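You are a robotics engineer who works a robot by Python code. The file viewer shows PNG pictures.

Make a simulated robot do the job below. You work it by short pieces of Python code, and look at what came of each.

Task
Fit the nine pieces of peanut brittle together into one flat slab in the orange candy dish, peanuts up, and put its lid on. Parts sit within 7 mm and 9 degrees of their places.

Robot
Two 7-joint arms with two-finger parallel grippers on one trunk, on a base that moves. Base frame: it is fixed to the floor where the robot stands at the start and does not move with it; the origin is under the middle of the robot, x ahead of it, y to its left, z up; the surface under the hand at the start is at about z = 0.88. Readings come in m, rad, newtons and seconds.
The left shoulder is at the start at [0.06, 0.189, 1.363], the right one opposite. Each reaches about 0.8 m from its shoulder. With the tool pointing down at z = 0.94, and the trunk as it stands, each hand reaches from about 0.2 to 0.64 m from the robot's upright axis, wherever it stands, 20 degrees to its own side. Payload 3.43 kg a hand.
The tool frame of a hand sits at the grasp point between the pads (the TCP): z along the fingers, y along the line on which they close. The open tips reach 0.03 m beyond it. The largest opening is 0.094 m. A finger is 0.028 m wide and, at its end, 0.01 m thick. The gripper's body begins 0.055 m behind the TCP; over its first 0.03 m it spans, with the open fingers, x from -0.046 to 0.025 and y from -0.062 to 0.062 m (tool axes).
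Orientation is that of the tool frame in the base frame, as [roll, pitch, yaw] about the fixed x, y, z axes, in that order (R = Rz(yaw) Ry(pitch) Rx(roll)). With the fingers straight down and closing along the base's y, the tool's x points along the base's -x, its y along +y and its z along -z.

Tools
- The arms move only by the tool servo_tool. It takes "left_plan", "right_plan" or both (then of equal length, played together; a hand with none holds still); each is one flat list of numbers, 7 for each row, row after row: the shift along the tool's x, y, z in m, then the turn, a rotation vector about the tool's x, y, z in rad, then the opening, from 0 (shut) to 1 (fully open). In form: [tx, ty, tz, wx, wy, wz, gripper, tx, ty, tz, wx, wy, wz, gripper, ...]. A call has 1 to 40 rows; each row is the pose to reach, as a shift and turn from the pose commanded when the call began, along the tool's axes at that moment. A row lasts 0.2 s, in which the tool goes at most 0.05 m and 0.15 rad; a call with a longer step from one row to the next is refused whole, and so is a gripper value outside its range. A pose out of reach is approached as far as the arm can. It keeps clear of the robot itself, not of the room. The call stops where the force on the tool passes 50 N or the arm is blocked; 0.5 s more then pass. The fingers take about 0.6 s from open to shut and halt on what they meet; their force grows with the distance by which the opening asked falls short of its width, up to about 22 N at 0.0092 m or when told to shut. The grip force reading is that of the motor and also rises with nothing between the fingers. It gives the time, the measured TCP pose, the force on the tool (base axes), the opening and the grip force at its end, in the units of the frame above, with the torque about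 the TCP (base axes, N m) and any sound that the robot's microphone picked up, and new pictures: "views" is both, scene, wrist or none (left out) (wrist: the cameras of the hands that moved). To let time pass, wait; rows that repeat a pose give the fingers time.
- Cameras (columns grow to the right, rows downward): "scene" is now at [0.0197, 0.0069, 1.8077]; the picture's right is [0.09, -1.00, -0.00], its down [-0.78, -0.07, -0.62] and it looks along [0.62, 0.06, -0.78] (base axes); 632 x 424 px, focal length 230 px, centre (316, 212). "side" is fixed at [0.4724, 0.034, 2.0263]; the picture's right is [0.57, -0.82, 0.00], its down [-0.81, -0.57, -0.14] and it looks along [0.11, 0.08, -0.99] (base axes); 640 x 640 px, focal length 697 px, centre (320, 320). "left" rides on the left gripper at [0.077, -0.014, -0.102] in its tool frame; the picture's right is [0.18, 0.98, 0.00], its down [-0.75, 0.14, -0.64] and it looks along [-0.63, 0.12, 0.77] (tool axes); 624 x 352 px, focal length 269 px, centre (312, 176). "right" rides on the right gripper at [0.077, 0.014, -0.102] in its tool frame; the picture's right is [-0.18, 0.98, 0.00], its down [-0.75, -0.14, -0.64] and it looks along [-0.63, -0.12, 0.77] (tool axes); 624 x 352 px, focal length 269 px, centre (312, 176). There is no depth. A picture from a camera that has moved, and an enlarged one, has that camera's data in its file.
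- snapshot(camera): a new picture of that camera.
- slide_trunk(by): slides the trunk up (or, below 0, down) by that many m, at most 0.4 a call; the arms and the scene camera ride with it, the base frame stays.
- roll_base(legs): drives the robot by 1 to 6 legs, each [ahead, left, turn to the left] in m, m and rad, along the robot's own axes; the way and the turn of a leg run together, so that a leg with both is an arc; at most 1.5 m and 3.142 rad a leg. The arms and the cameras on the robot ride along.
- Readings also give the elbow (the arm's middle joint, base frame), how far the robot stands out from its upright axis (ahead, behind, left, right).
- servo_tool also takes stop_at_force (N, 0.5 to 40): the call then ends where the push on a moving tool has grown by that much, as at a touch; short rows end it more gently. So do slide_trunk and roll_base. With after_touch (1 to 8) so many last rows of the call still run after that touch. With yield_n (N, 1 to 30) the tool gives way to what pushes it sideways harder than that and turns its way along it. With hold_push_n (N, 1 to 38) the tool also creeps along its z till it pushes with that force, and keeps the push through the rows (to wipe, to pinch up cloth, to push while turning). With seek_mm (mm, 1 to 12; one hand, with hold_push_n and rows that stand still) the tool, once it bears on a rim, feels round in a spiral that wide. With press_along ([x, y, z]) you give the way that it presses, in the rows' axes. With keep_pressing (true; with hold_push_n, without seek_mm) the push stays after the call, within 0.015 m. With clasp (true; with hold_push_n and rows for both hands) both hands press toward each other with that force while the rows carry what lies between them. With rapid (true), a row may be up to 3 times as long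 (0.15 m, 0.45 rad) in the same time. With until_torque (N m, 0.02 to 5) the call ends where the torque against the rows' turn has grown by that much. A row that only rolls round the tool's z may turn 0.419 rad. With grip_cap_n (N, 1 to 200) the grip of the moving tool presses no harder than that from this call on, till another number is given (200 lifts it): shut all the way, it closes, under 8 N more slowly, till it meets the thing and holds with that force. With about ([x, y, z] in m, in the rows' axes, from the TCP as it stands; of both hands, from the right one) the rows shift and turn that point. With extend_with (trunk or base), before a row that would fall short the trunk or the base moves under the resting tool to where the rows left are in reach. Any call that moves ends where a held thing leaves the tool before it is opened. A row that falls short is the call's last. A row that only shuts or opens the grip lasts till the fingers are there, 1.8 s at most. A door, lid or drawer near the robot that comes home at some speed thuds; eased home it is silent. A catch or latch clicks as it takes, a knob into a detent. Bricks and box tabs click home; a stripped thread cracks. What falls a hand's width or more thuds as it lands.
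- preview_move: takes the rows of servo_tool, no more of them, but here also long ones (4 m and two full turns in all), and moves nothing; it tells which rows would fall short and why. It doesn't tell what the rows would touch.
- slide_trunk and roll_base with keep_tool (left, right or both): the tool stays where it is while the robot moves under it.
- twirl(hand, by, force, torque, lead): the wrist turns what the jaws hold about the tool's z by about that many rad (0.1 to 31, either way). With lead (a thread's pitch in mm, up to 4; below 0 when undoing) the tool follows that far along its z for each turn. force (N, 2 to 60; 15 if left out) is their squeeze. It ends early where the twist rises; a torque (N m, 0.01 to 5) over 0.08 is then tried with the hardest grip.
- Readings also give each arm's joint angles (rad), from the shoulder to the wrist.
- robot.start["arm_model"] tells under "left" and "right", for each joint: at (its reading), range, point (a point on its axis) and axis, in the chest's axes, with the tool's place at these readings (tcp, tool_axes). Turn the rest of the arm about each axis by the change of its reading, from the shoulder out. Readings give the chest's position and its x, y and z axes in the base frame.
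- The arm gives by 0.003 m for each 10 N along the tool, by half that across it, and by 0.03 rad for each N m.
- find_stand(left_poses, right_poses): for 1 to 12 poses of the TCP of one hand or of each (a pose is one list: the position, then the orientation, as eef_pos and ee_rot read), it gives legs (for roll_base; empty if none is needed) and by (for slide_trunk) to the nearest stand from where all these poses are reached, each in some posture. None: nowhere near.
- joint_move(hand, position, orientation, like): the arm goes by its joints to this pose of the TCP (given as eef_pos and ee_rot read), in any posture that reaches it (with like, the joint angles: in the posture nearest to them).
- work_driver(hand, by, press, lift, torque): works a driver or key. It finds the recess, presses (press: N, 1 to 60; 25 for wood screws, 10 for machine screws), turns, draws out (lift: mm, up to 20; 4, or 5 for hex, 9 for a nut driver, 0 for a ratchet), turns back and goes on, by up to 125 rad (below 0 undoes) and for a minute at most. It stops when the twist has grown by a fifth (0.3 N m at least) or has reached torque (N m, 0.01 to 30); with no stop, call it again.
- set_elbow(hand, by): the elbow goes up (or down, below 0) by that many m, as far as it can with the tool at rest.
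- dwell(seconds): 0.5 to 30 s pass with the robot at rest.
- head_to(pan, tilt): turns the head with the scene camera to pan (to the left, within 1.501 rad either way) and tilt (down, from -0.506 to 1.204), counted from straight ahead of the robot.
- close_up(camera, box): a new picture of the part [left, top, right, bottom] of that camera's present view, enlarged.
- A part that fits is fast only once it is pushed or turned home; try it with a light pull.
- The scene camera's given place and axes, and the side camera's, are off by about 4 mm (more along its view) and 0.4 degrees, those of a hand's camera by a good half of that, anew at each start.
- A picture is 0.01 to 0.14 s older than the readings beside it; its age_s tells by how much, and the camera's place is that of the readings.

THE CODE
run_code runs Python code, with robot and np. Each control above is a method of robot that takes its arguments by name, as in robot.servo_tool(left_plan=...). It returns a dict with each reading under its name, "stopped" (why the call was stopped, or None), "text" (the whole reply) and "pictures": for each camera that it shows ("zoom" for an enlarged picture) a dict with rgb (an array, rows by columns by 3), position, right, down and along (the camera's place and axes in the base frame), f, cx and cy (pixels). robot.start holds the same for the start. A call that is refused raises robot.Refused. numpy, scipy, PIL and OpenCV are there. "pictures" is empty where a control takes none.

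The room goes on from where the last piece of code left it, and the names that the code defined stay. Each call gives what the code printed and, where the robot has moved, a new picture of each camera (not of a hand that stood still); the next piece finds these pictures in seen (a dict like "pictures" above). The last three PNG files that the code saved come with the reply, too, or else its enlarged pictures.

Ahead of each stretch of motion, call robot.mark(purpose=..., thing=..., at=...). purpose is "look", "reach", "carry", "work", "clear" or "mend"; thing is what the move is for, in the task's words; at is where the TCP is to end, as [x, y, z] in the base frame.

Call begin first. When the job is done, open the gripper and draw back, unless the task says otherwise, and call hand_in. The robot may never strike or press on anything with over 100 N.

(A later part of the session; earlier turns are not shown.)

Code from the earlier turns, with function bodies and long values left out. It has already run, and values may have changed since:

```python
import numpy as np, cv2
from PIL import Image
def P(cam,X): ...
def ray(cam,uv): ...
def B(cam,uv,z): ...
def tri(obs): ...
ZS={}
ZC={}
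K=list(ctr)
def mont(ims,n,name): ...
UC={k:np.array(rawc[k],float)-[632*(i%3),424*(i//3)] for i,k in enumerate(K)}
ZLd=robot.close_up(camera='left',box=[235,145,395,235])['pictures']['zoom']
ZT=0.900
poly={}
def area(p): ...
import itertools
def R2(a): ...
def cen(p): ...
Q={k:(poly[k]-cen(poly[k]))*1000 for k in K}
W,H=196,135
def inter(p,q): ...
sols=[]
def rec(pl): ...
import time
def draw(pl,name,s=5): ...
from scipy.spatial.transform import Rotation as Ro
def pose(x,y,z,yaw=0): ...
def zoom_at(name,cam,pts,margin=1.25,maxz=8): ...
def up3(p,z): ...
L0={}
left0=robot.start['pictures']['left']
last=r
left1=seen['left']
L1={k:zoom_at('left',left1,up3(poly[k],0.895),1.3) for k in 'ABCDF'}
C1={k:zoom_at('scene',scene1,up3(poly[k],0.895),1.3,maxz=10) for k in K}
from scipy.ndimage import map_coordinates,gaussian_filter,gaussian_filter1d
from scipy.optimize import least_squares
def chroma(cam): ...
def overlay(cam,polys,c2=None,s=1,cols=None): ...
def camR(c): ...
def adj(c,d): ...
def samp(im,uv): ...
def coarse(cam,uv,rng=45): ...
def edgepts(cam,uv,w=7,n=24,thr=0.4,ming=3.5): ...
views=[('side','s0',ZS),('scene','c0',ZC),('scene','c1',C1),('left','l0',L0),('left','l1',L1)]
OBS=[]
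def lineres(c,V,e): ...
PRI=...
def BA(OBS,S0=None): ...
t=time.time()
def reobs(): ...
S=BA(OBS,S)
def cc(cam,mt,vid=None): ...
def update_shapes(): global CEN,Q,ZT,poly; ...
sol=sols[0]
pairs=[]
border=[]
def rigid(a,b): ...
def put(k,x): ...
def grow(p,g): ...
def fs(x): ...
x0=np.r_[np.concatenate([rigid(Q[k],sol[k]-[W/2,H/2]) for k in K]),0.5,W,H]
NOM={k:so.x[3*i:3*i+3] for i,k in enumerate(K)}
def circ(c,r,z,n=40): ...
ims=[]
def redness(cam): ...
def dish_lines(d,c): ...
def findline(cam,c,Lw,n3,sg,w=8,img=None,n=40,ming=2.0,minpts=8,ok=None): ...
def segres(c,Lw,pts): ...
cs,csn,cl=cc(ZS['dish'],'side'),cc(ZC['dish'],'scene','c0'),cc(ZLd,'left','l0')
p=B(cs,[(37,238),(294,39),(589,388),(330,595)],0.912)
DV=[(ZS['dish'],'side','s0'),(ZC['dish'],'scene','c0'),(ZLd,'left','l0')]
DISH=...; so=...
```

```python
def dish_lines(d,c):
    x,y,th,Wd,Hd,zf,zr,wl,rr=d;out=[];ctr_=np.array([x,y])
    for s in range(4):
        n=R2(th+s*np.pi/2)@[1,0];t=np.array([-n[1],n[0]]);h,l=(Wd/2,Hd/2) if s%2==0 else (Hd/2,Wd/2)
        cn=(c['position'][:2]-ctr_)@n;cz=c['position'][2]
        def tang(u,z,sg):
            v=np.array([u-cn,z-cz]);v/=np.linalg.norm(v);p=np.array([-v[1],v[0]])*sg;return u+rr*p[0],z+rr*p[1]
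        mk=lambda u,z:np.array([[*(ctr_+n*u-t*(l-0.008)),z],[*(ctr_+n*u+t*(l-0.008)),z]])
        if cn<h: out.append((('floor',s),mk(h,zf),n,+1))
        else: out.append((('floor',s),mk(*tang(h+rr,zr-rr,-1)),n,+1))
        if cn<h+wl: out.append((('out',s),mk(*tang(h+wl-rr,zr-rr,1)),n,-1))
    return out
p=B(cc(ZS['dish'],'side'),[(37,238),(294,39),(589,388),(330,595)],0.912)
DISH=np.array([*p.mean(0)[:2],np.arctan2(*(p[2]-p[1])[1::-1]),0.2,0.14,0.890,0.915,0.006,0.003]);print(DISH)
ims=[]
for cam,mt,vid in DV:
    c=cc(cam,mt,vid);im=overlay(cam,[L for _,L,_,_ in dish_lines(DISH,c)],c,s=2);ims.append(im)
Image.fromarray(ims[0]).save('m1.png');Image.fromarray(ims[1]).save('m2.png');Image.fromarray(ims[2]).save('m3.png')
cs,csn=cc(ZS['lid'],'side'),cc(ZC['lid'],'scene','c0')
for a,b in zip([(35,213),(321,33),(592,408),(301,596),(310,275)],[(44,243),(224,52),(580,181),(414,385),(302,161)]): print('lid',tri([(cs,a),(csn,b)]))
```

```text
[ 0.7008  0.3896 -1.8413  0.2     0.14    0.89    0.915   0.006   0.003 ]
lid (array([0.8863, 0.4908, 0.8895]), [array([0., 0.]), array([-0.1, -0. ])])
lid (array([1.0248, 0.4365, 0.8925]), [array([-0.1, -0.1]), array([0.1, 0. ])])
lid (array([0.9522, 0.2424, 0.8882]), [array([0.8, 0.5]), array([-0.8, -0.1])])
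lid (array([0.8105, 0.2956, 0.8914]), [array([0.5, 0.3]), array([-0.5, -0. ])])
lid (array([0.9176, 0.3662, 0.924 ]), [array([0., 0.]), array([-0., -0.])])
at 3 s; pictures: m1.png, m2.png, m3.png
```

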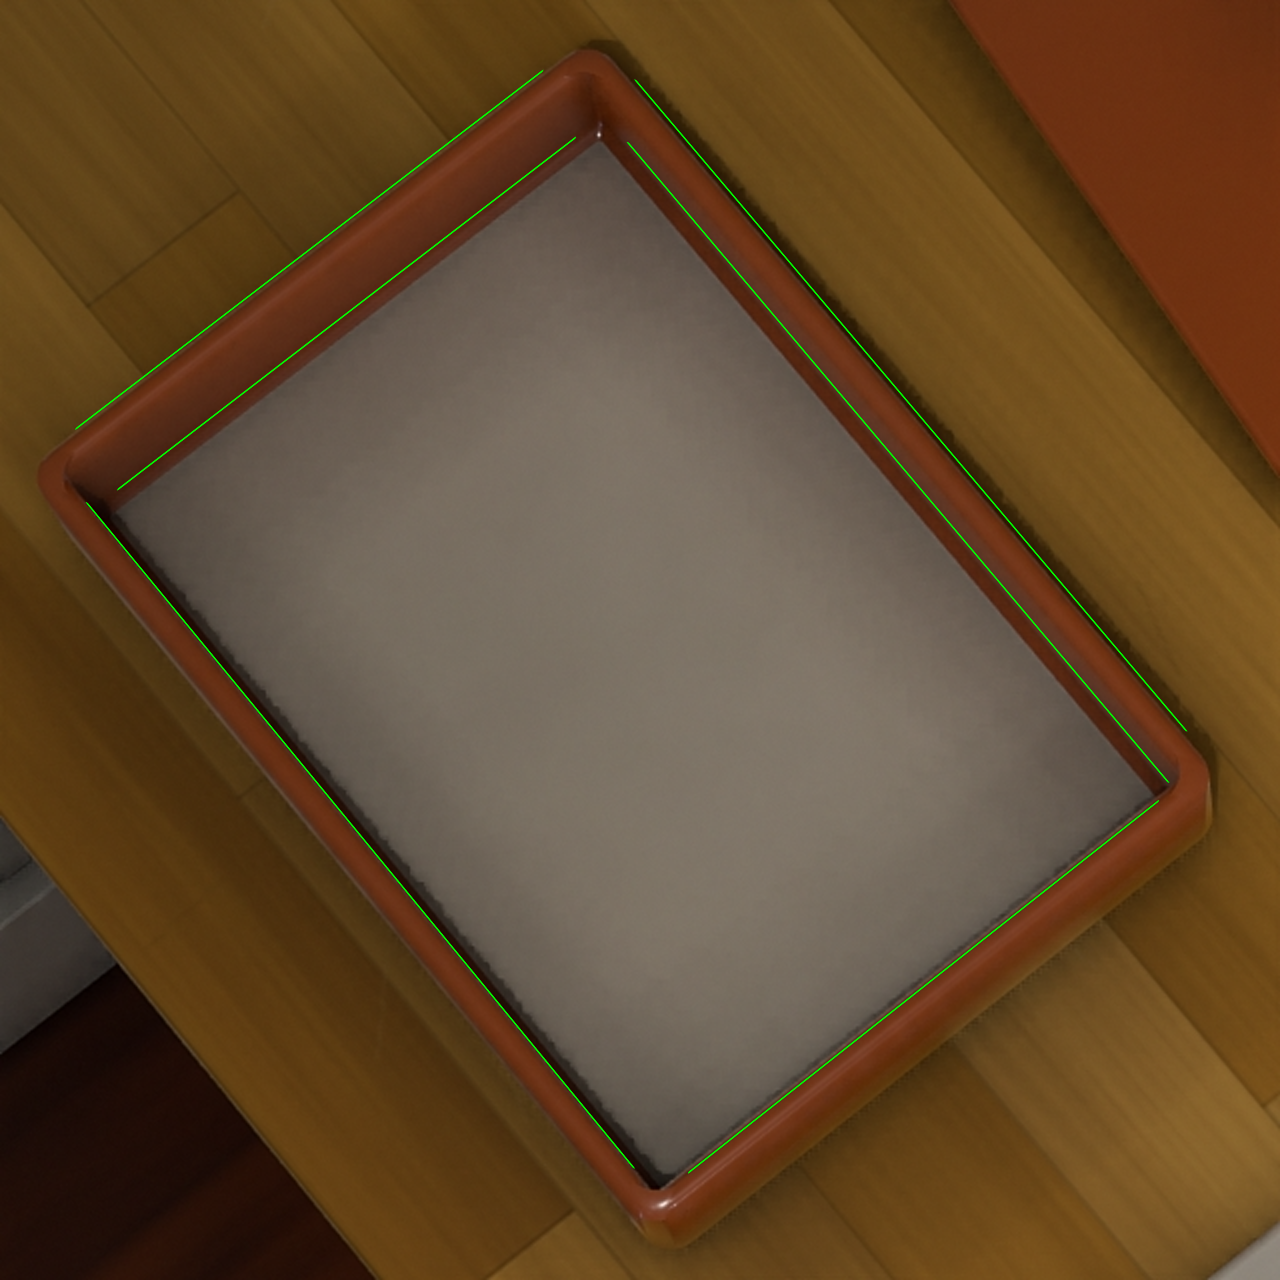

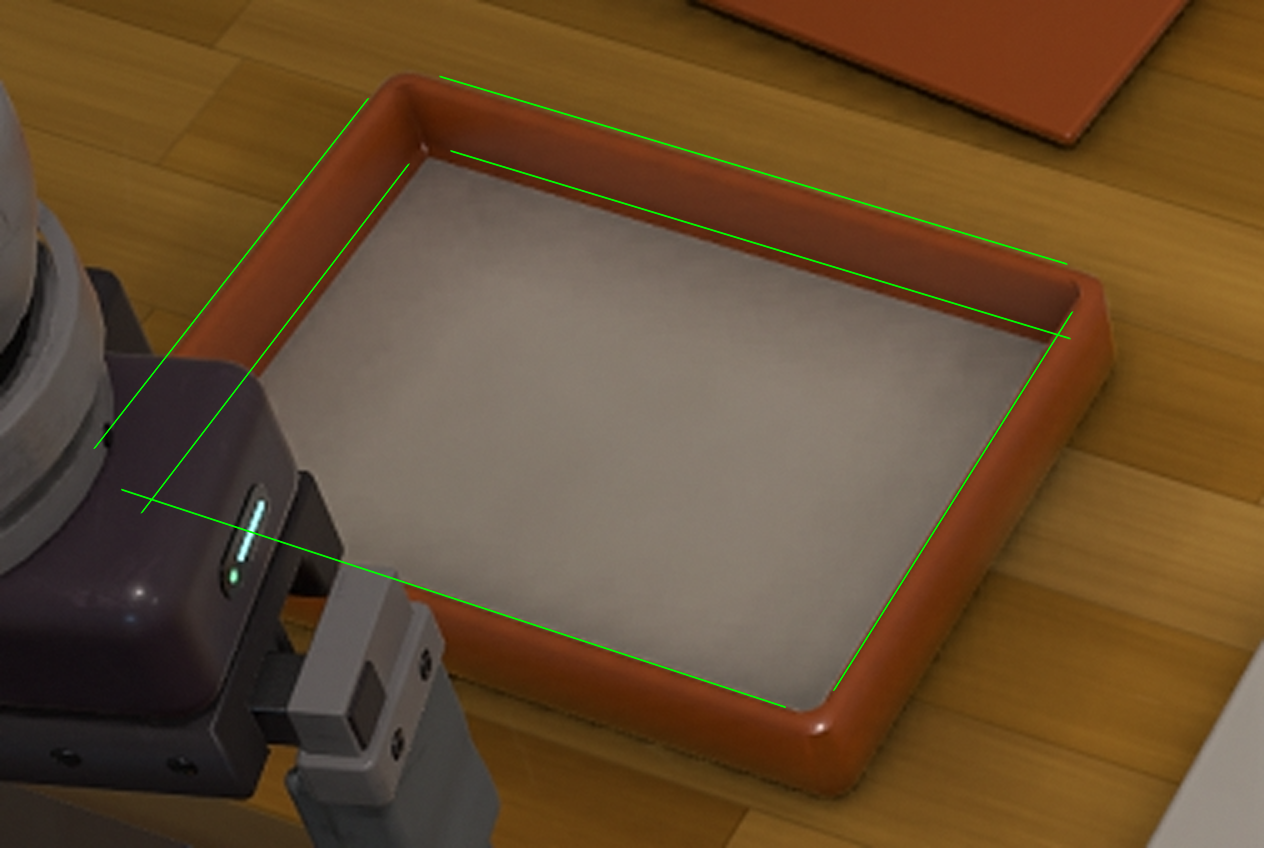

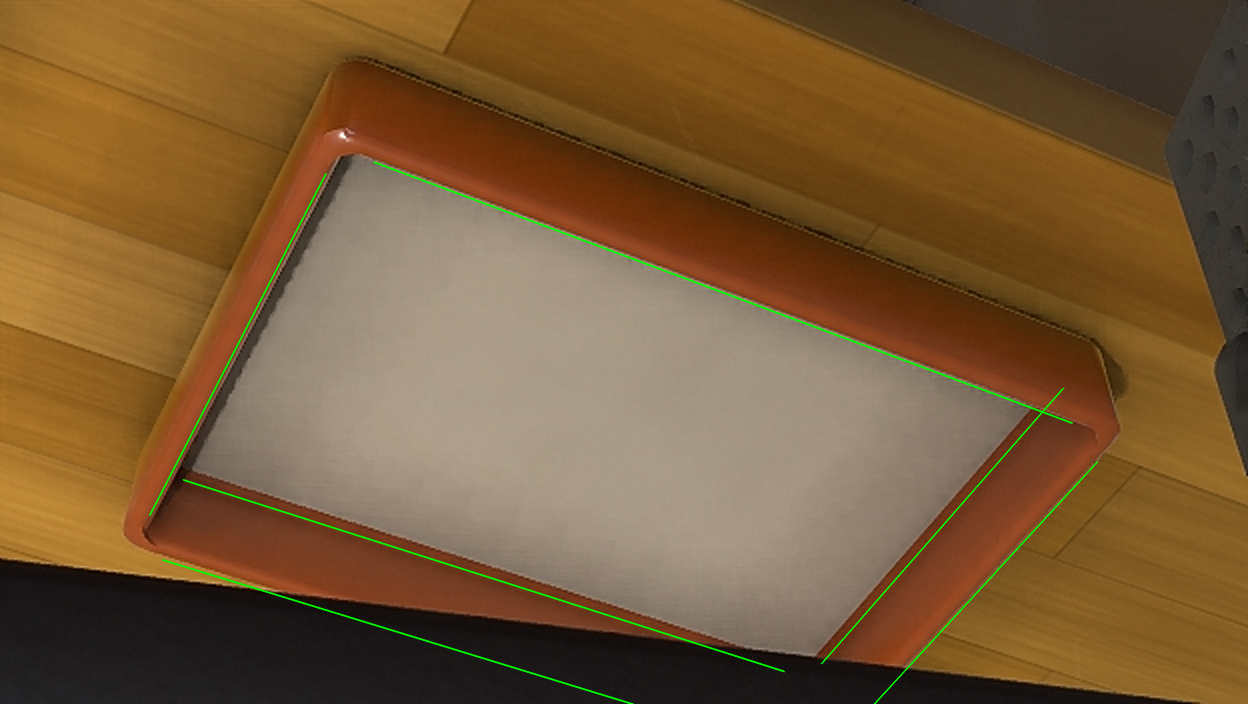

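```python
def dish_lines(d,c):
    x,y,th,Wd,Hd,zf,zr,wl,rr,ins=d;out=[];ctr_=np.array([x,y])
    for s in range(4):
        n=R2(th+s*np.pi/2)@[1,0];t=np.array([-n[1],n[0]]);h,l=(Wd/2,Hd/2) if s%2==0 else (Hd/2,Wd/2)
        cn=(c['position'][:2]-ctr_)@n;cz=c['position'][2]
        def tang(u,z,sg):
            v=np.array([u-cn,z-cz]);v/=np.linalg.norm(v);p=np.array([-v[1],v[0]])*sg;return u+rr*p[0],z+rr*p[1]
        mk=lambda u,z:np.array([[*(ctr_+n*u-t*(l-0.008)),z],[*(ctr_+n*u+t*(l-0.008)),z]])
        vis=(cn-(h-ins))/(cz-zf)<ins/(zr-rr-zf)
        out.append((('liner',s),mk(h-ins,zf),n,+1,vis))
        out.append((('in',s),mk(*tang(h+rr,zr-rr,-1)),n,+1,not vis))
        out.append((('out',s),mk(*tang(h+wl-rr,zr-rr,1)),n,-1,cn<h+wl))
    return out
DISH=np.array([0.7005,0.3896,-1.8413,0.1985,0.1385,0.8895,0.9145,0.0055,0.0025,0.004])
for w in (7,4,3):
    DO=[]
    for cam,mt,vid in DV:
        c=cc(cam,mt,vid)
        for key,Lw,n,sg,vis in dish_lines(DISH,c):
            pts=findline(cam,c,Lw,n,sg,w) if vis else None
            if pts is not None: DO.append((cam,mt,vid,key,pts))
    def fd(d):
        r=[]
        for cam,mt,vid,key,pts in DO:
            c=cc(cam,mt,vid);r+=list(segres(c,{q[0]:q[1] for q in dish_lines(d,c)}[key],pts)/0.0002)
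        return np.r_[r,(d[8]-0.0025)/0.0005]
    so=least_squares(fd,DISH,x_scale=0.001,loss='soft_l1');DISH=so.x;print(DISH,len(DO),(so.fun*0.2).round(2))
print(np.sqrt(np.diag(np.linalg.inv(so.jac.T@so.jac)))*1000,[(o[2],o[3]) for o in DO])
fz=robot.close_up(camera='left',box=[150,70,270,138])['pictures']['zoom'];fz2=robot.close_up(camera='left',box=[350,110,470,178])['pictures']['zoom']
def tool_from_cam(cam):
    R=camR(cam)@RTC.T;return cam['position']-R@PTC,R
def eul(r): return Ro.from_euler('xyz',r).as_matrix()
for rd,cam in ((robot.start,left0),(last,left1)):
    R=eul(rd['left_ee_rot']);print(R.T@(cam['position']-rd['left_eef_pos']));print(R.T@camR(cam))
mont([cv2.resize(f['rgb'],None,fx=1.5,fy=1.5,interpolation=cv2.INTER_CUBIC) for f in (fz,fz2)],2,'m1.png')
sn=robot.snapshot(camera='left');print(sn.keys(),sn['text']);print({a:b for a,b in sn['pictures']['left'].items() if a!='rgb'})
```

```text
[ 0.7002  0.3898 -1.8412  0.199   0.1392  0.89    0.9144  0.0056  0.0024  0.0029] 18 [-0.05 -0.12  0.05  0.05 -0.09  0.07  0.15  0.03  0.17  0.07 -0.01  0.01  0.2   0.03 -0.17 -0.12 -0.26 -0.03 -0.06 -0.12  0.03 -0.09  0.3   0.14  0.05 -0.05
  0.22  0.39 -0.02  0.1  -0.03 -0.17  0.06 -0.09 -0.46 -0.16 -0.02]
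[ 0.7002  0.3898 -1.8411  0.199   0.1392  0.89    0.9144  0.0056  0.0024  0.003 ] 18 [-0.06 -0.1   0.03  0.06 -0.08  0.05  0.17  0.04  0.17  0.08  0.   -0.    0.18  0.02 -0.15 -0.1  -0.28 -0.02 -0.05 -0.15  0.06 -0.14  0.21  0.18  0.05 -0.04
  0.24  0.33 -0.03  0.09 -0.07 -0.14  0.12 -0.13 -0.46 -0.15 -0.02]
[ 0.7002  0.3898 -1.8411  0.199   0.1392  0.89    0.9144  0.0056  0.0024  0.003 ] 18 [-0.06 -0.09  0.04  0.05 -0.08  0.06  0.16  0.04  0.16  0.08  0.   -0.    0.17  0.02 -0.15 -0.11 -0.27 -0.02 -0.04 -0.15  0.06 -0.14  0.21  0.18  0.03 -0.03
  0.24  0.34 -0.04  0.11 -0.07 -0.14  0.12 -0.13 -0.47 -0.16 -0.02]
[0.1545 0.155  0.6307 0.4277 0.5895 0.3526 0.3606 0.4582 0.4954 0.3031] [('s0', ('in', 0)), ('s0', ('liner', 1)), ('s0', ('out', 1)), ('s0', ('liner', 2)), ('s0', ('out', 2)), ('s0', ('liner', 3)), ('c0', ('in', 0)), ('c0', ('liner', 1)), ('c0', ('out', 1)), ('c0', ('liner', 2)), ('c0', ('out', 2)), ('c0', ('in', 3)), ('l0', ('in', 0)), ('l0', ('liner', 1)), ('l0', ('out', 1)), ('l0', ('liner', 2)), ('l0', ('out', 2)), ('l0', ('in', 3))]
[ 0.0792 -0.0138 -0.103 ]
[[ 0.1835 -0.7526 -0.6324]
 [ 0.983   0.1411  0.1173]
 [ 0.001  -0.6432  0.7657]]
[ 0.0796 -0.0165 -0.1012]
[[ 0.1867 -0.7528 -0.6312]
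 [ 0.9824  0.1407  0.1228]
 [-0.0036 -0.643   0.7658]]
dict_keys(['stopped', 'text', 'taken', 'pictures']) taken
{'position': array([0.6974, 0.1255, 1.2781]), 'right': array([0.5711, 0.8209, 0.0019]), 'down': array([ 0.6304, -0.4399,  0.6397]), 'along': array([ 0.5259, -0.3642, -0.7687]), 'f': 269.4, 'cx': 312.0, 'cy': 176.0, 'age_s': 0.02}
at 3 s; pictures: m1.png
```

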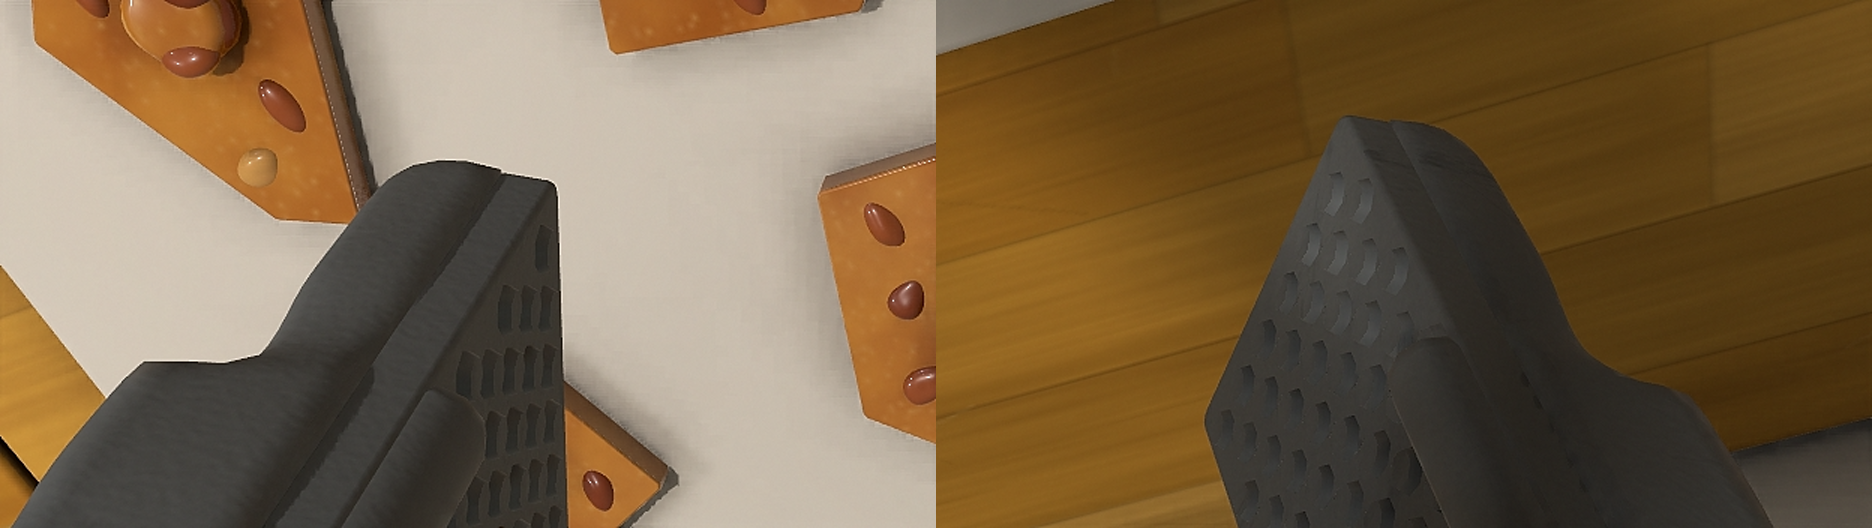

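```python
M=np.array([[0.1843,-0.7530,-0.6317],[0.9829,0.1412,0.1185],[0,-0.6427,0.7661]]);u,_,vt=np.linalg.svd(M);RTC=u@vt
PTC=np.array([0.0772,-0.0144,-0.102])
def toolcam(cam,d=None):
    c=dict(position=PTC,right=RTC[:,0],down=RTC[:,1],along=RTC[:,2],f=cam['f'],cx=cam['cx'],cy=cam['cy'])
    return adj(c,S['left'] if d is None else d)
for d in (np.zeros(6),None):
  for cam,uv,y in [(fz,(556/1.5,182/1.5),-0.047),(fz2,(409/1.5,115/1.5),0.047),(fz2,(268/1.5,422/1.5),0.047)]:
    c=toolcam(cam,d);r_=ray(c,uv);print(c['position']+r_*(y-c['position'][1])/r_[1])
print(tool_from_cam(left1),last['left_eef_pos'])
SH=np.array(last['chest position'])[:2]+R2(-0.793)@[0.058,0.189];print('shoulder',SH)
wrap=lambda a:(a+np.pi)%(2*np.pi)-np.pi
for flip in (0,np.pi):
    print('flip',flip)
    for k in K:
        th=DISH[2]+flip;t=DISH[:2]+R2(th)@NOM[k][:2]/1000;rot=wrap(th+NOM[k][2])
        a0=np.arctan2(*(CEN[k]-SH)[::-1]);a1=np.arctan2(*(t-SH)[::-1])
        print(k,t,'rot',np.degrees(rot).round(),'az',np.degrees([a0,a1]).round(),'wrist',np.degrees(wrap(rot-(a1-a0))).round())
print([m for m in dir(robot) if not m.startswith('_')])
```

```text
[ 0.0182 -0.047   0.0208]
[0.015  0.047  0.0274]
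[-0.0126  0.047   0.0277]
[ 0.0171 -0.047   0.0195]
[0.0126 0.047  0.0286]
[-0.0152  0.047   0.0288]
(array([0.7616, 0.081 , 1.1758]), array([[-0.7016,  0.7126, -0.0022],
       [ 0.7126,  0.7016,  0.0038],
       [ 0.0042,  0.001 , -1.    ]])) [0.7644, 0.0803, 1.1765]
shoulder [0.4275 0.22  ]
flip 0
A [0.6668 0.4607] rot 5.0 az [-15.  45.] wrist -56.0
B [0.6657 0.4002] rot -141.0 az [-19.  37.] wrist 163.0
C [0.7403 0.4062] rot -177.0 az [-32.  31.] wrist 120.0
D [0.6874 0.3525] rot -34.0 az [-37.  27.] wrist -98.0
E [0.7636 0.4529] rot -22.0 az [-44.  35.] wrist -101.0
F [0.7135 0.3049] rot -159.0 az [-50.  17.] wrist 134.0
G [0.7102 0.4589] rot -144.0 az [-62.  40.] wrist 114.0
H [0.7401 0.3529] rot -142.0 az [-50.  23.] wrist 145.0
I [0.6399 0.3332] rot -76.0 az [-29.  28.] wrist -133.0
flip 3.141592653589793
A [0.7337 0.3189] rot -175.0 az [-15.  18.] wrist 151.0
B [0.7348 0.3794] rot 39.0 az [-19.  27.] wrist -8.0
C [0.6601 0.3734] rot 3.0 az [-32.  33.] wrist -63.0
D [0.713  0.4271] rot 146.0 az [-37.  36.] wrist 73.0
E [0.6368 0.3267] rot 158.0 az [-44.  27.] wrist 87.0
F [0.6869 0.4747] rot 21.0 az [-50.  44.] wrist -74.0
G [0.6902 0.3207] rot 36.0 az [-62.  21.] wrist -47.0
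H [0.6603 0.4267] rot 38.0 az [-50.  42.] wrist -53.0
I [0.7605 0.4464] rot 104.0 az [-29.  34.] wrist 41.0
['Refused', 'start']
at 3 s; pictures: none, as the robot has not moved
```

```python
DTH=lambda:DISH[2]+np.pi
PSI0=DISH[2]+np.pi/2
PP={'A':PSI0+np.pi,'E':PSI0+np.pi/2,'F':PSI0+np.pi/2,'H':PSI0,'I':PSI0+np.pi/2,'G':PSI0,'B':PSI0,'C':PSI0,'D':PSI0+np.pi/2}
PG={k:wrap(PP[k]-(DTH()+NOM[k][2])) for k in K};print({k:round(np.degrees(v)) for k,v in PG.items()})
def Rdown(psi): return eul([np.pi,0,np.pi+psi])
def yaw_of(R): return np.arctan2(-R[1,0],-R[0,0])
def tilt_of(R): return Ro.from_matrix(R@Rdown(yaw_of(R)).T).as_rotvec()
def meas():
    cam=robot.snapshot(camera='left')['pictures']['left'];p,R=tool_from_cam(cam);return cam,p,R
_,p_,R_=meas()
CMD={'p':p_.copy(),'R':R_.copy(),'g':1.0};LOG=[]
def rows_of(poses):
    out=[]
    for p,R,g in poses: out.append(np.r_[CMD['R'].T@(p-CMD['p']),Ro.from_matrix(CMD['R'].T@R).as_rotvec(),g])
    out=np.array(out)
    for i in range(1,len(out)):
        v=out[i,3:6];n=np.linalg.norm(v)
        if n>1e-6 and np.linalg.norm(v-out[i-1,3:6])>3: out[i,3:6]=v*(1-2*np.pi/n)
    return [float(x) for x in out.ravel()]
def run(poses,**kw):
    global last
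    r=robot.servo_tool(left_plan=rows_of(poses),**kw);last=r
    cam,p,R=meas()
    if r['stopped'] is None: CMD.update(p=poses[-1][0].copy(),R=poses[-1][1].copy(),g=poses[-1][2])
    else: CMD.update(p=p.copy(),R=R.copy(),g=poses[-1][2]);print('STOPPED',r['stopped'])
    LOG.append((CMD['p'].copy(),CMD['R'].copy(),p,R,r))
    print('rows',len(poses),'t',r['clock'],'p',p,'err mm',((p-poses[-1][0])*1000).round(1),'yaw',round(np.degrees(yaw_of(R)),2),'rot err',(Ro.from_matrix(R@poses[-1][1].T).as_rotvec()*1000).round(1),'F',r['left_contact_force'],'w',r['left_width'],r['left_finger_force'],'chest',r['chest position'][2])
    extra=[l for l in r['text'].split('\n') if l.split(':')[0] not in r]
    if extra: print(extra)
    return r
def path(way,R1,g1=None,vmax=0.045,wmax=0.14,acc=0.011,rad=0.03,rot_span=(0,1),g_span=(0,1),vend=0.002):
    pts=[CMD['p']]+[np.array(w,float) for w in way];D=[pts[0]]
    def seg(a,b): return list(a+(b-a)*np.linspace(0,1,max(3,int(np.linalg.norm(b-a)/0.0005)))[1:,None])
    for i in range(1,len(pts)-1):
        a,b,c=pts[i-1:i+2];la,lc=np.linalg.norm(b-a),np.linalg.norm(c-b)
        p0=b+(a-b)/la*min(rad,la*0.5);p1=b+(c-b)/lc*min(rad,lc*0.5)
        D+=seg(D[-1],p0);t=np.linspace(0,1,60)[1:,None];D+=list((1-t)**2*p0+2*t*(1-t)*b+t*t*p1)
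    D+=seg(D[-1],pts[-1]);D=np.array(D)
    ds=np.linalg.norm(np.diff(D,axis=0),axis=1)+1e-12;s=np.r_[0,np.cumsum(ds)];Lt=s[-1]
    y0=yaw_of(CMD['R']);az0=np.arctan2(*(D[0,:2]-SH)[::-1]);az1=np.arctan2(*(D[-1,:2]-SH)[::-1])
    dy=(az1+wrap(yaw_of(R1)-az1))-(az0+wrap(y0-az0));t0,t1=tilt_of(CMD['R']),tilt_of(R1)
    def ramp(sp):
        u=np.clip((s/Lt-sp[0])/(sp[1]-sp[0]),0,1);w=np.clip(np.minimum(u,1-u)/0.12,0,1);c=np.r_[0,np.cumsum((w[1:]+w[:-1])/2*ds)];return c/c[-1]
    u=ramp(rot_span);ug=ramp(g_span)
    v=np.minimum(vmax,wmax/(np.abs(np.gradient(u*dy,s))+1e-9));v[0]=0.003;v[-1]=min(vend,v[-1])
    for i in range(1,len(v)): v[i]=min(v[i],np.sqrt(v[i-1]**2+2*acc*ds[i-1]))
    for i in range(len(v)-2,-1,-1): v[i]=min(v[i],np.sqrt(v[i+1]**2+2*acc*0.7*ds[i]))
    T=np.r_[0,np.cumsum(ds/((v[1:]+v[:-1])/2))];n=int(np.ceil(T[-1]));g1=CMD['g'] if g1 is None else g1;out=[]
    for t in np.linspace(0,T[-1],n+1)[1:]:
        uu=np.interp(t,T,u);p=np.array([np.interp(t,T,D[:,j]) for j in range(3)])
        out.append((p,Ro.from_rotvec(t0+(t1-t0)*uu).as_matrix()@Rdown(y0+dy*uu),float(np.clip(CMD['g']+(g1-CMD['g'])*np.interp(t,T,ug),0,1))))
    return out
k='A';tp=np.r_[CEN[k],ZT+0.03+0.028]
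ps=path([tp+[0,0,0.06],tp],Rdown(PG[k]),0.036/0.094,rot_span=(0,0.85),g_span=(0.1,0.9))
print(robot.preview_move(left_plan=rows_of(ps))['text'])
robot.mark(purpose='reach',thing='piece of peanut brittle',at=[float(x) for x in np.r_[CEN[k],ZT+0.03]])
r=run(ps);print(r['text'])
```

```text
{'A': -20, 'B': -55, 'C': -18, 'D': -72, 'E': -84, 'F': 54, 'G': -52, 'H': -53, 'I': -29}
every row is in reach
rows 10 t 6.0 p [0.8563 0.1008 0.9614] err mm [ 1.  -0.6 -0.1] yaw -20.11 rot err [1.3 1.1 1.3] F [0.0, 0.5, -0.2] w 0.0372 0.0 chest 1.3622
clock: 6.0
left_eef_pos: [0.8556, 0.1, 0.9616]
left_ee_rot: [3.139, -0.001, 2.787]
left_contact_force: [0.0, 0.5, -0.2]
left_moment: [0.02, 0.03, 0.0]
left_width: 0.0372
left_finger_force: 0.0
left_joint angles: [0.524, 1.197, 0.25, 1.304, 0.0, 0.387, -0.082]
left_elbow: [0.7287, 0.1401, 1.4074]
right_eef_pos: [0.2414, -0.3925, 1.1941]
right_ee_rot: [3.141, -0.002, 2.349]
right_contact_force: [-0.2, 0.3, 0.6]
right_moment: [-0.04, -0.02, -0.01]
right_width: 0.094
right_finger_force: 0.1
right_joint angles: [0.543, 0.337, 0.375, 1.864, 0.0, 0.565, -0.541]
right_elbow: [0.1959, -0.2234, 1.6084]
left joints allow a turn about the tool's z of: [2.793, -2.967]
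trunk travel left (down, up): [-0.935, 0.055]
robot x, y, heading: [0.2482, 0.1333, -0.795]
stands out: [0.5, 0.264, 0.466, 0.435]
chest position: [0.2518, 0.1289, 1.3622]
chest axes: [[0.7017, -0.7125, -0.0018], [0.7125, 0.7017, -0.0002], [0.0014, -0.0011, 1.0]]
head pan, tilt: [0.093, 0.895]
at 6 s; pictures: scene, left, side
```

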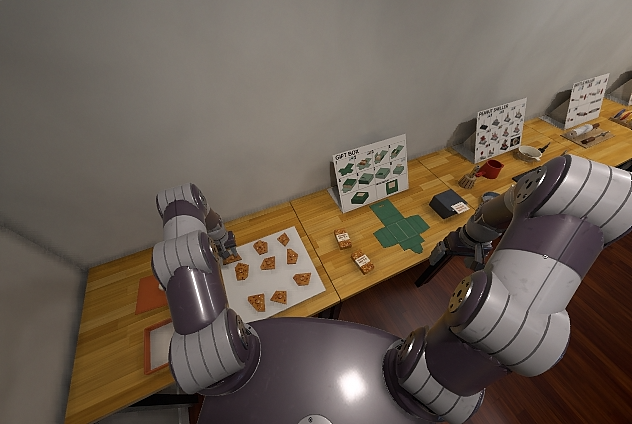

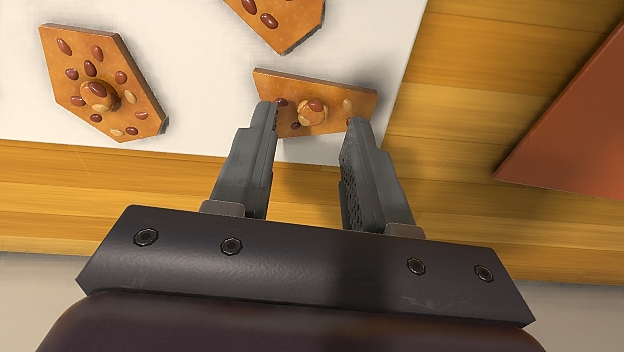

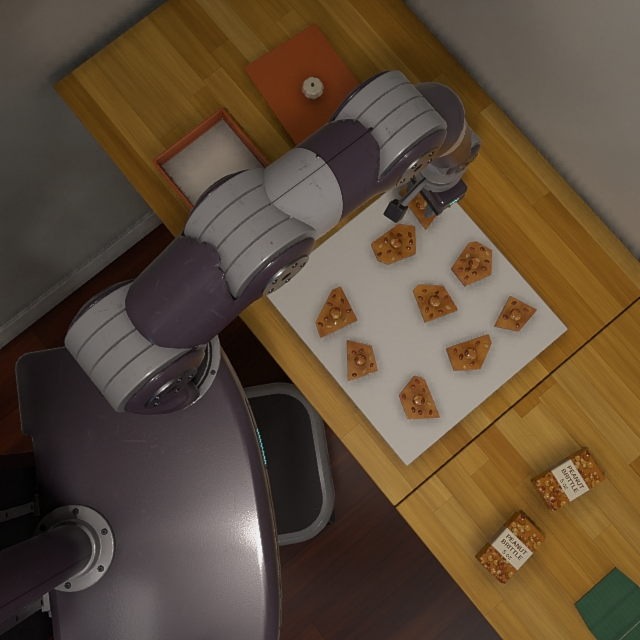

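```python
def fingermask(cam,width,mg=0.002):
    c=toolcam(cam);m=np.zeros(cam['rgb'].shape[:2],np.uint8)
    def box(x0,x1,y0,y1,z0,z1):
        X=np.array(list(itertools.product((x0,x1),(y0,y1),(z0,z1))));cv2.fillConvexPoly(m,cv2.convexHull(np.round(P(c,X)).astype(np.int32)),1)
    for sg in (1,-1):
        box(-0.014-mg,0.014+mg,sg*(width/2-mg),sg*(width/2+0.011+mg),-0.02,0.029)
        box(-0.017,0.017,sg*(width/2-mg),sg*(width/2+0.02),-0.055,0.004)
    box(-0.046,0.026,-0.064,0.064,-0.06,-0.052)
    return m
def edgepts(cam,uv,w=7,n=30,thr=0.4,ming=3.5,mask=None,minin=55):
    ch=chroma(cam);c=uv.mean(0);out=[]
    if mask is not None: ch=np.where(mask>0,np.nan,ch)
    s=np.arange(-w,w+.01,0.25)
    for i in range(len(uv)):
        a,b=uv[i],uv[(i+1)%len(uv)];d=(b-a)/np.linalg.norm(b-a);nn=np.array([d[1],-d[0]])
        if nn@(a-c)<0: nn=-nn
        T=[];O=[]
        for t in np.linspace(0.08,0.92,n):
            p=a+t*(b-a);pr=np.mean([samp(ch,p+o*d+s[:,None]*nn) for o in(-1,0,1)],0)
            if np.isnan(pr).any() or pr[:4].mean()<minin: continue
            g=-gaussian_filter1d(pr,2,order=1)*4
            if g.max()<ming: continue
            pk=[j for j in range(1,len(s)-1) if g[j]>=g[j-1] and g[j]>g[j+1] and g[j]>thr*g.max()]
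            if pk: T.append(t);O.append(s[pk[0]])
        if len(T)<7: continue
        T=np.array(T);O=np.array(O);best=None
        for p_,q_ in itertools.combinations(range(len(T)),2):
            if q_-p_<3: continue
            k_=(O[q_]-O[p_])/(T[q_]-T[p_]);inl=np.abs(O-O[p_]-k_*(T-T[p_]))<0.7
            if best is None or inl.sum()>best.sum(): best=inl
        if best.sum()<max(7,0.55*len(T)): continue
        co=np.polyfit(T[best],O[best],1)
        for t in (T[best].min(),T[best].max()): out.append((i,a+t*(b-a)+np.polyval(co,t)*nn))
    return out
def board_view(vid,keys,w0=12):
    cam,p,R=meas();ims=[];new=[]
    for k in keys:
        zc=zoom_at('left',cc(cam,'left'),up3(poly[k],ZT),1.4)
        if zc is None: continue
        m=fingermask(zc,last['left_width']);uv=P(cc(zc,'left'),up3(poly[k],ZT))
        e=edgepts(zc,uv,w=w0,mask=m)
        new.append(dict(mt='left',vid=vid,k=k,cam=zc,e=e,mask=m))
    print([(o['k'],len(o['e'])//2) for o in new]);return new
def reobs():
    for o in OBS:
        c=adj(o['cam'],S[o['mt']]+S.get(o['vid'],0));o['e']=edgepts(o['cam'],P(c,up3(S[o['k']].reshape(-1,2),S['z'][0])),w=4,mask=o.get('mask'))
new=board_view('l2',K);OBS+=new;S=BA(OBS,S);update_shapes();print(CEN['A'])
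fz=robot.close_up(camera='left',box=[225,60,405,162])['pictures']['zoom']
wd=last['left_width']
tips=[np.array([[0.014,s*wd/2,0.03],[-0.014,s*wd/2,0.03],[-0.014,s*wd/2,0.0],[0.014,s*wd/2,0.0]]) for s in (1,-1)]
Image.fromarray(overlay(fz,tips,toolcam(fz),s=2.5)).save('m1.png')
```

```text
[('A', 3), ('C', 5)]
l0 G [-0.07 -0.05 -0.01  0.08  0.06  0.02  0.13 -0.48 -0.02  0.  ]
rms mm 0.06103079532890701
z [898.7] +- [2.3]
side [-0.7 -0.8 -5.2  1.9 -2.5 -3.4] +- [2.1 2.1 2.4 2.  2.1 1.7]
scene [  1.2   3.1 -11.3   1.6   0.7   2.5] +- [1.2 1.5 2.2 1.3 1.6 1.7]
left [ 2.4  0.3  2.8 -4.4 -0.5  0.3] +- [1.3 1.5 2.  1.4 1.6 1.6]
c0 [-0.1  0.1 -0.2  0.1 -0.2  0.1] +- [0.6 0.6 0.6 1.1 1.1 1.1]
c1 [0.1 0.  0.  0.  0.3 0.1] +- [0.6 0.6 0.6 1.1 1.1 1.1]
l0 [-0.2 -0.1  0.4 -0.5  0.9  0.5] +- [0.6 0.6 0.6 1.2 1.1 1. ]
l1 [ 0.4  0.5  0.5 -0.9 -0.5 -0.6] +- [0.6 0.6 0.5 1.3 1.2 1. ]
l2 [ 0.1 -0.4 -0.8  0.4 -0.6  0.2] +- [0.6 0.5 0.6 1.4 1.4 1.1]
[0.8604 0.1031]
at 6 s; pictures: m1.png
```

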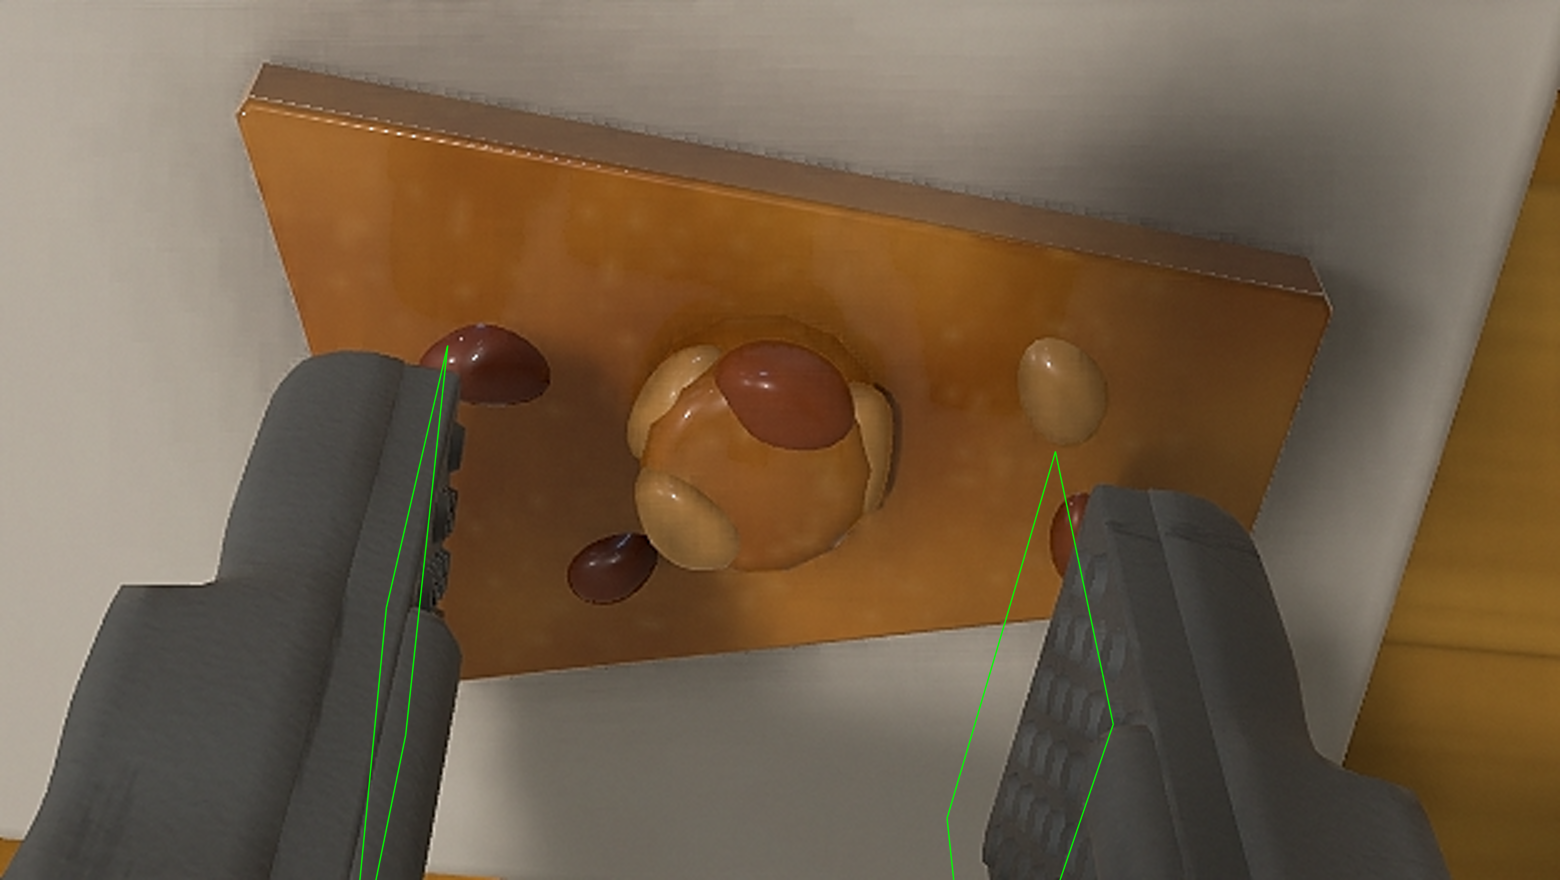

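```python
f1=dict(fz2);f0=dict(fz2);sc=fz2['f']/269.4
print(fz2['cx'],fz2['cy'],(312-350)*sc,(176-110)*sc)
f0['cx']=fz2['cx']+200*sc;f0['cy']=fz2['cy']+40*sc
FOBS=[(f0,(556/1.5,182/1.5),1,-1,0.094),(f1,(409/1.5,115/1.5),1,1,0.094),(f1,(268/1.5,422/1.5),-1,1,0.094),
      (fz,(459/2.5,371/2.5),1,-1,None),(fz,(1095/2.5,484/2.5),1,1,None),(fz,(984/2.5,862/2.5),-1,1,None)]
XOBS=[]
def BA(OBS,S0=None,verbose=True):
    vids=sorted(({o['vid'] for o in OBS}|{o[2] for o in DO})-{'s0'})
    S={'z':np.array([0.9]),'fin':np.array([0.0135,0.0295,0.0005,0.0365]),'dish':DISH.copy(),**{k:poly[k].ravel().copy() for k in K},**{m:np.zeros(6) for m in PRI},**{v:np.zeros(6) for v in vids}}
    if S0: S.update({k:v for k,v in S0.items() if k in S})
    keys=list(S);ofs=np.cumsum([0]+[len(S[k]) for k in keys])
    un=lambda x:{k:x[ofs[i]:ofs[i+1]] for i,k in enumerate(keys)}
    def f(x,det=False):
        s=un(x);r=[]
        for o in OBS:
            if not o['e']: continue
            c=adj(o['cam'],s[o['mt']]+s.get(o['vid'],0))
            r.append(lineres(c,up3(s[o['k']].reshape(-1,2),s['z'][0]),o['e'])/0.00015)
            if det and np.abs(r[-1]).max()>2.5: print(o['vid'],o['k'],(r[-1]*0.15).round(2))
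        if det: print('rms mm',np.sqrt(np.mean(np.concatenate(r)**2))*0.15)
        cache={}
        for cam,mt,vid,key,pts in DO:
            c=adj(cam,s[mt]+s.get(vid,0))
            if vid not in cache: cache[vid]={q[0]:q[1] for q in dish_lines(s['dish'],c)}
            r.append(segres(c,cache[vid][key],pts)/0.0002)
            if det and np.abs(r[-1]).max()>2: print(vid,key,(r[-1]*0.2).round(2))
        r=[np.sign(q)*np.sqrt(2*(np.sqrt(1+q*q)-1)) for q in r]
        hx,tz,po,w2=s['fin']
        for cam,uv,sx,sy,w in FOBS:
            r.append((P(toolcam(cam,s['left']),[sx*hx,sy*((w or w2)/2+po),tz])-uv)*0.14/cam['f']/0.0002)
            if det and verbose: print('fin',(r[-1]*0.2).round(2))
        r.append((s['fin']-[0.0135,0.0295,0.0005,0.0365])/[0.001,0.001,0.001,0.001]);r.append([(s['dish'][8]-0.0025)/0.0005])
        for m in PRI: r.append(s[m]/PRI[m])
        for v in vids: r.append(s[v]/VSIG)
        return np.concatenate(r)
    so=least_squares(f,np.concatenate([S[k] for k in keys]),x_scale=0.001,max_nfev=8)
    f(so.x,True);sd=un(np.sqrt(np.diag(np.linalg.inv(so.jac.T@so.jac))))
    s=un(so.x)
    for k in ['z','fin','dish']+list(PRI)+vids: print(k,(s[k]*1000).round(1),'+-',(sd[k]*1000).round(1))
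    return s
VSIG=np.array([.0005]*3+[.001]*3)
reobs();t=time.time();S=BA(OBS,S);update_shapes();DISH=S['dish'];print(CEN['A'],time.time()-t)
def refit_slab():
    global NOM,SLAB
    so=least_squares(fs,np.r_[np.concatenate([NOM[k] for k in K]),0.9,200,140]);SLAB=so.x[-3:];print('g,w,h',SLAB,np.abs(so.fun).max())
    NOM={k:so.x[3*i:3*i+3] for i,k in enumerate(K)}
refit_slab()
```

```text
-195.3 341.6 -196.6859688195991 341.6124721603564
l0 G [-0.05 -0.04 -0.03  0.03  0.   -0.03  0.14 -0.41  0.01  0.  ]
rms mm 0.059521802395126604
fin [-0.13  0.02]
fin [ 0.04 -0.06]
fin [-0.17  0.58]
fin [0.06 0.14]
fin [ 0.14 -0.06]
fin [-0.05 -0.69]
z [898.] +- [1.5]
fin [14.1 29.1  0.5 37.7] +- [0.2 0.9 0.4 0.5]
dish [  702.6   392.5 -1841.2   200.7   140.4   884.6   909.3     5.5     2.5     3.1] +- [0.9 0.4 1.3 0.5 0.5 1.5 1.5 0.4 0.5 0.3]
side [-0.3  0.6 -4.2  1.6 -2.7 -2.9] +- [1.4 1.6 1.6 1.4 1.2 1.2]
scene [  1.9   4.5 -10.8   1.8   1.2   2.7] +- [0.9 0.9 1.5 0.9 1.1 1.2]
left [ 0.8 -1.3  2.9 -5.5 -1.   0.8] +- [0.2 0.6 1.4 1.  1.  1. ]
c0 [-0.2  0.2 -0.3 -0.2 -0.4  0.1] +- [0.5 0.5 0.4 0.8 0.8 0.7]
c1 [ 0.3 -0.1  0.2  0.2  0.5 -0. ] +- [0.5 0.5 0.4 0.8 0.8 0.7]
l0 [ 0.1 -0.2  0.6 -0.1  1.1  0.6] +- [0.4 0.4 0.4 0.8 0.8 0.7]
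l1 [ 0.3  0.7  0.7 -1.1 -0.3 -0.8] +- [0.4 0.4 0.3 0.8 0.8 0.7]
l2 [ 0.3 -0.3 -1.1  0.3 -0.6  0.2] +- [0.4 0.4 0.4 0.9 0.9 0.7]
[0.859  0.1019] 5.658172130584717
g,w,h [  0.9171 200.7179 140.4871] 0.21703503194134388
at 6 s; pictures: none, as the robot has not moved
```

```python
def to_tool(c,X):
    tc=toolcam(c);return (np.asarray(X)-c['position'])@camR(c)@camR(tc).T+tc['position']
cam,p,R=meas();rel=to_tool(cc(cam,'left','l2'),np.r_[CEN['A'],ZT]);print(rel)
GZ=0.031
tp=CMD['p']+R@(rel-[0,0,GZ]);print(tp)
ps=path([tp+[0,0,0.014],tp],CMD['R'],0.030/0.094,vmax=0.01,acc=0.004,rad=0.008)
r=run(ps,stop_at_force=4)
if r['stopped'] is None:
    r=run([(CMD['p'],CMD['R'],0.0)])
g0=robot.close_up(camera='left',box=[215,60,415,173])['pictures']['zoom'];Image.fromarray(overlay(g0,[],s=2)).save('m1.png')
```

```text
[-0.0032  0.0018  0.064 ]
[0.8589 0.102  0.9285]
rows 6 t 7.8 p [0.8599 0.1037 0.9308] err mm [1.  1.6 2.3] yaw -20.2 rot err [-3.7 -2.1 -0.4] F [0.3, 0.0, -0.4] w 0.0312 0.0 chest 1.3622
rows 1 t 8.4 p [0.8597 0.1033 0.9302] err mm [0.8 1.3 1.7] yaw -20.21 rot err [-3.3 -1.1 -0.5] F [-0.3, 0.4, 0.2] w 0.0171 21.6 chest 1.3622
at 8 s; pictures: scene, left, side, m1.png
```

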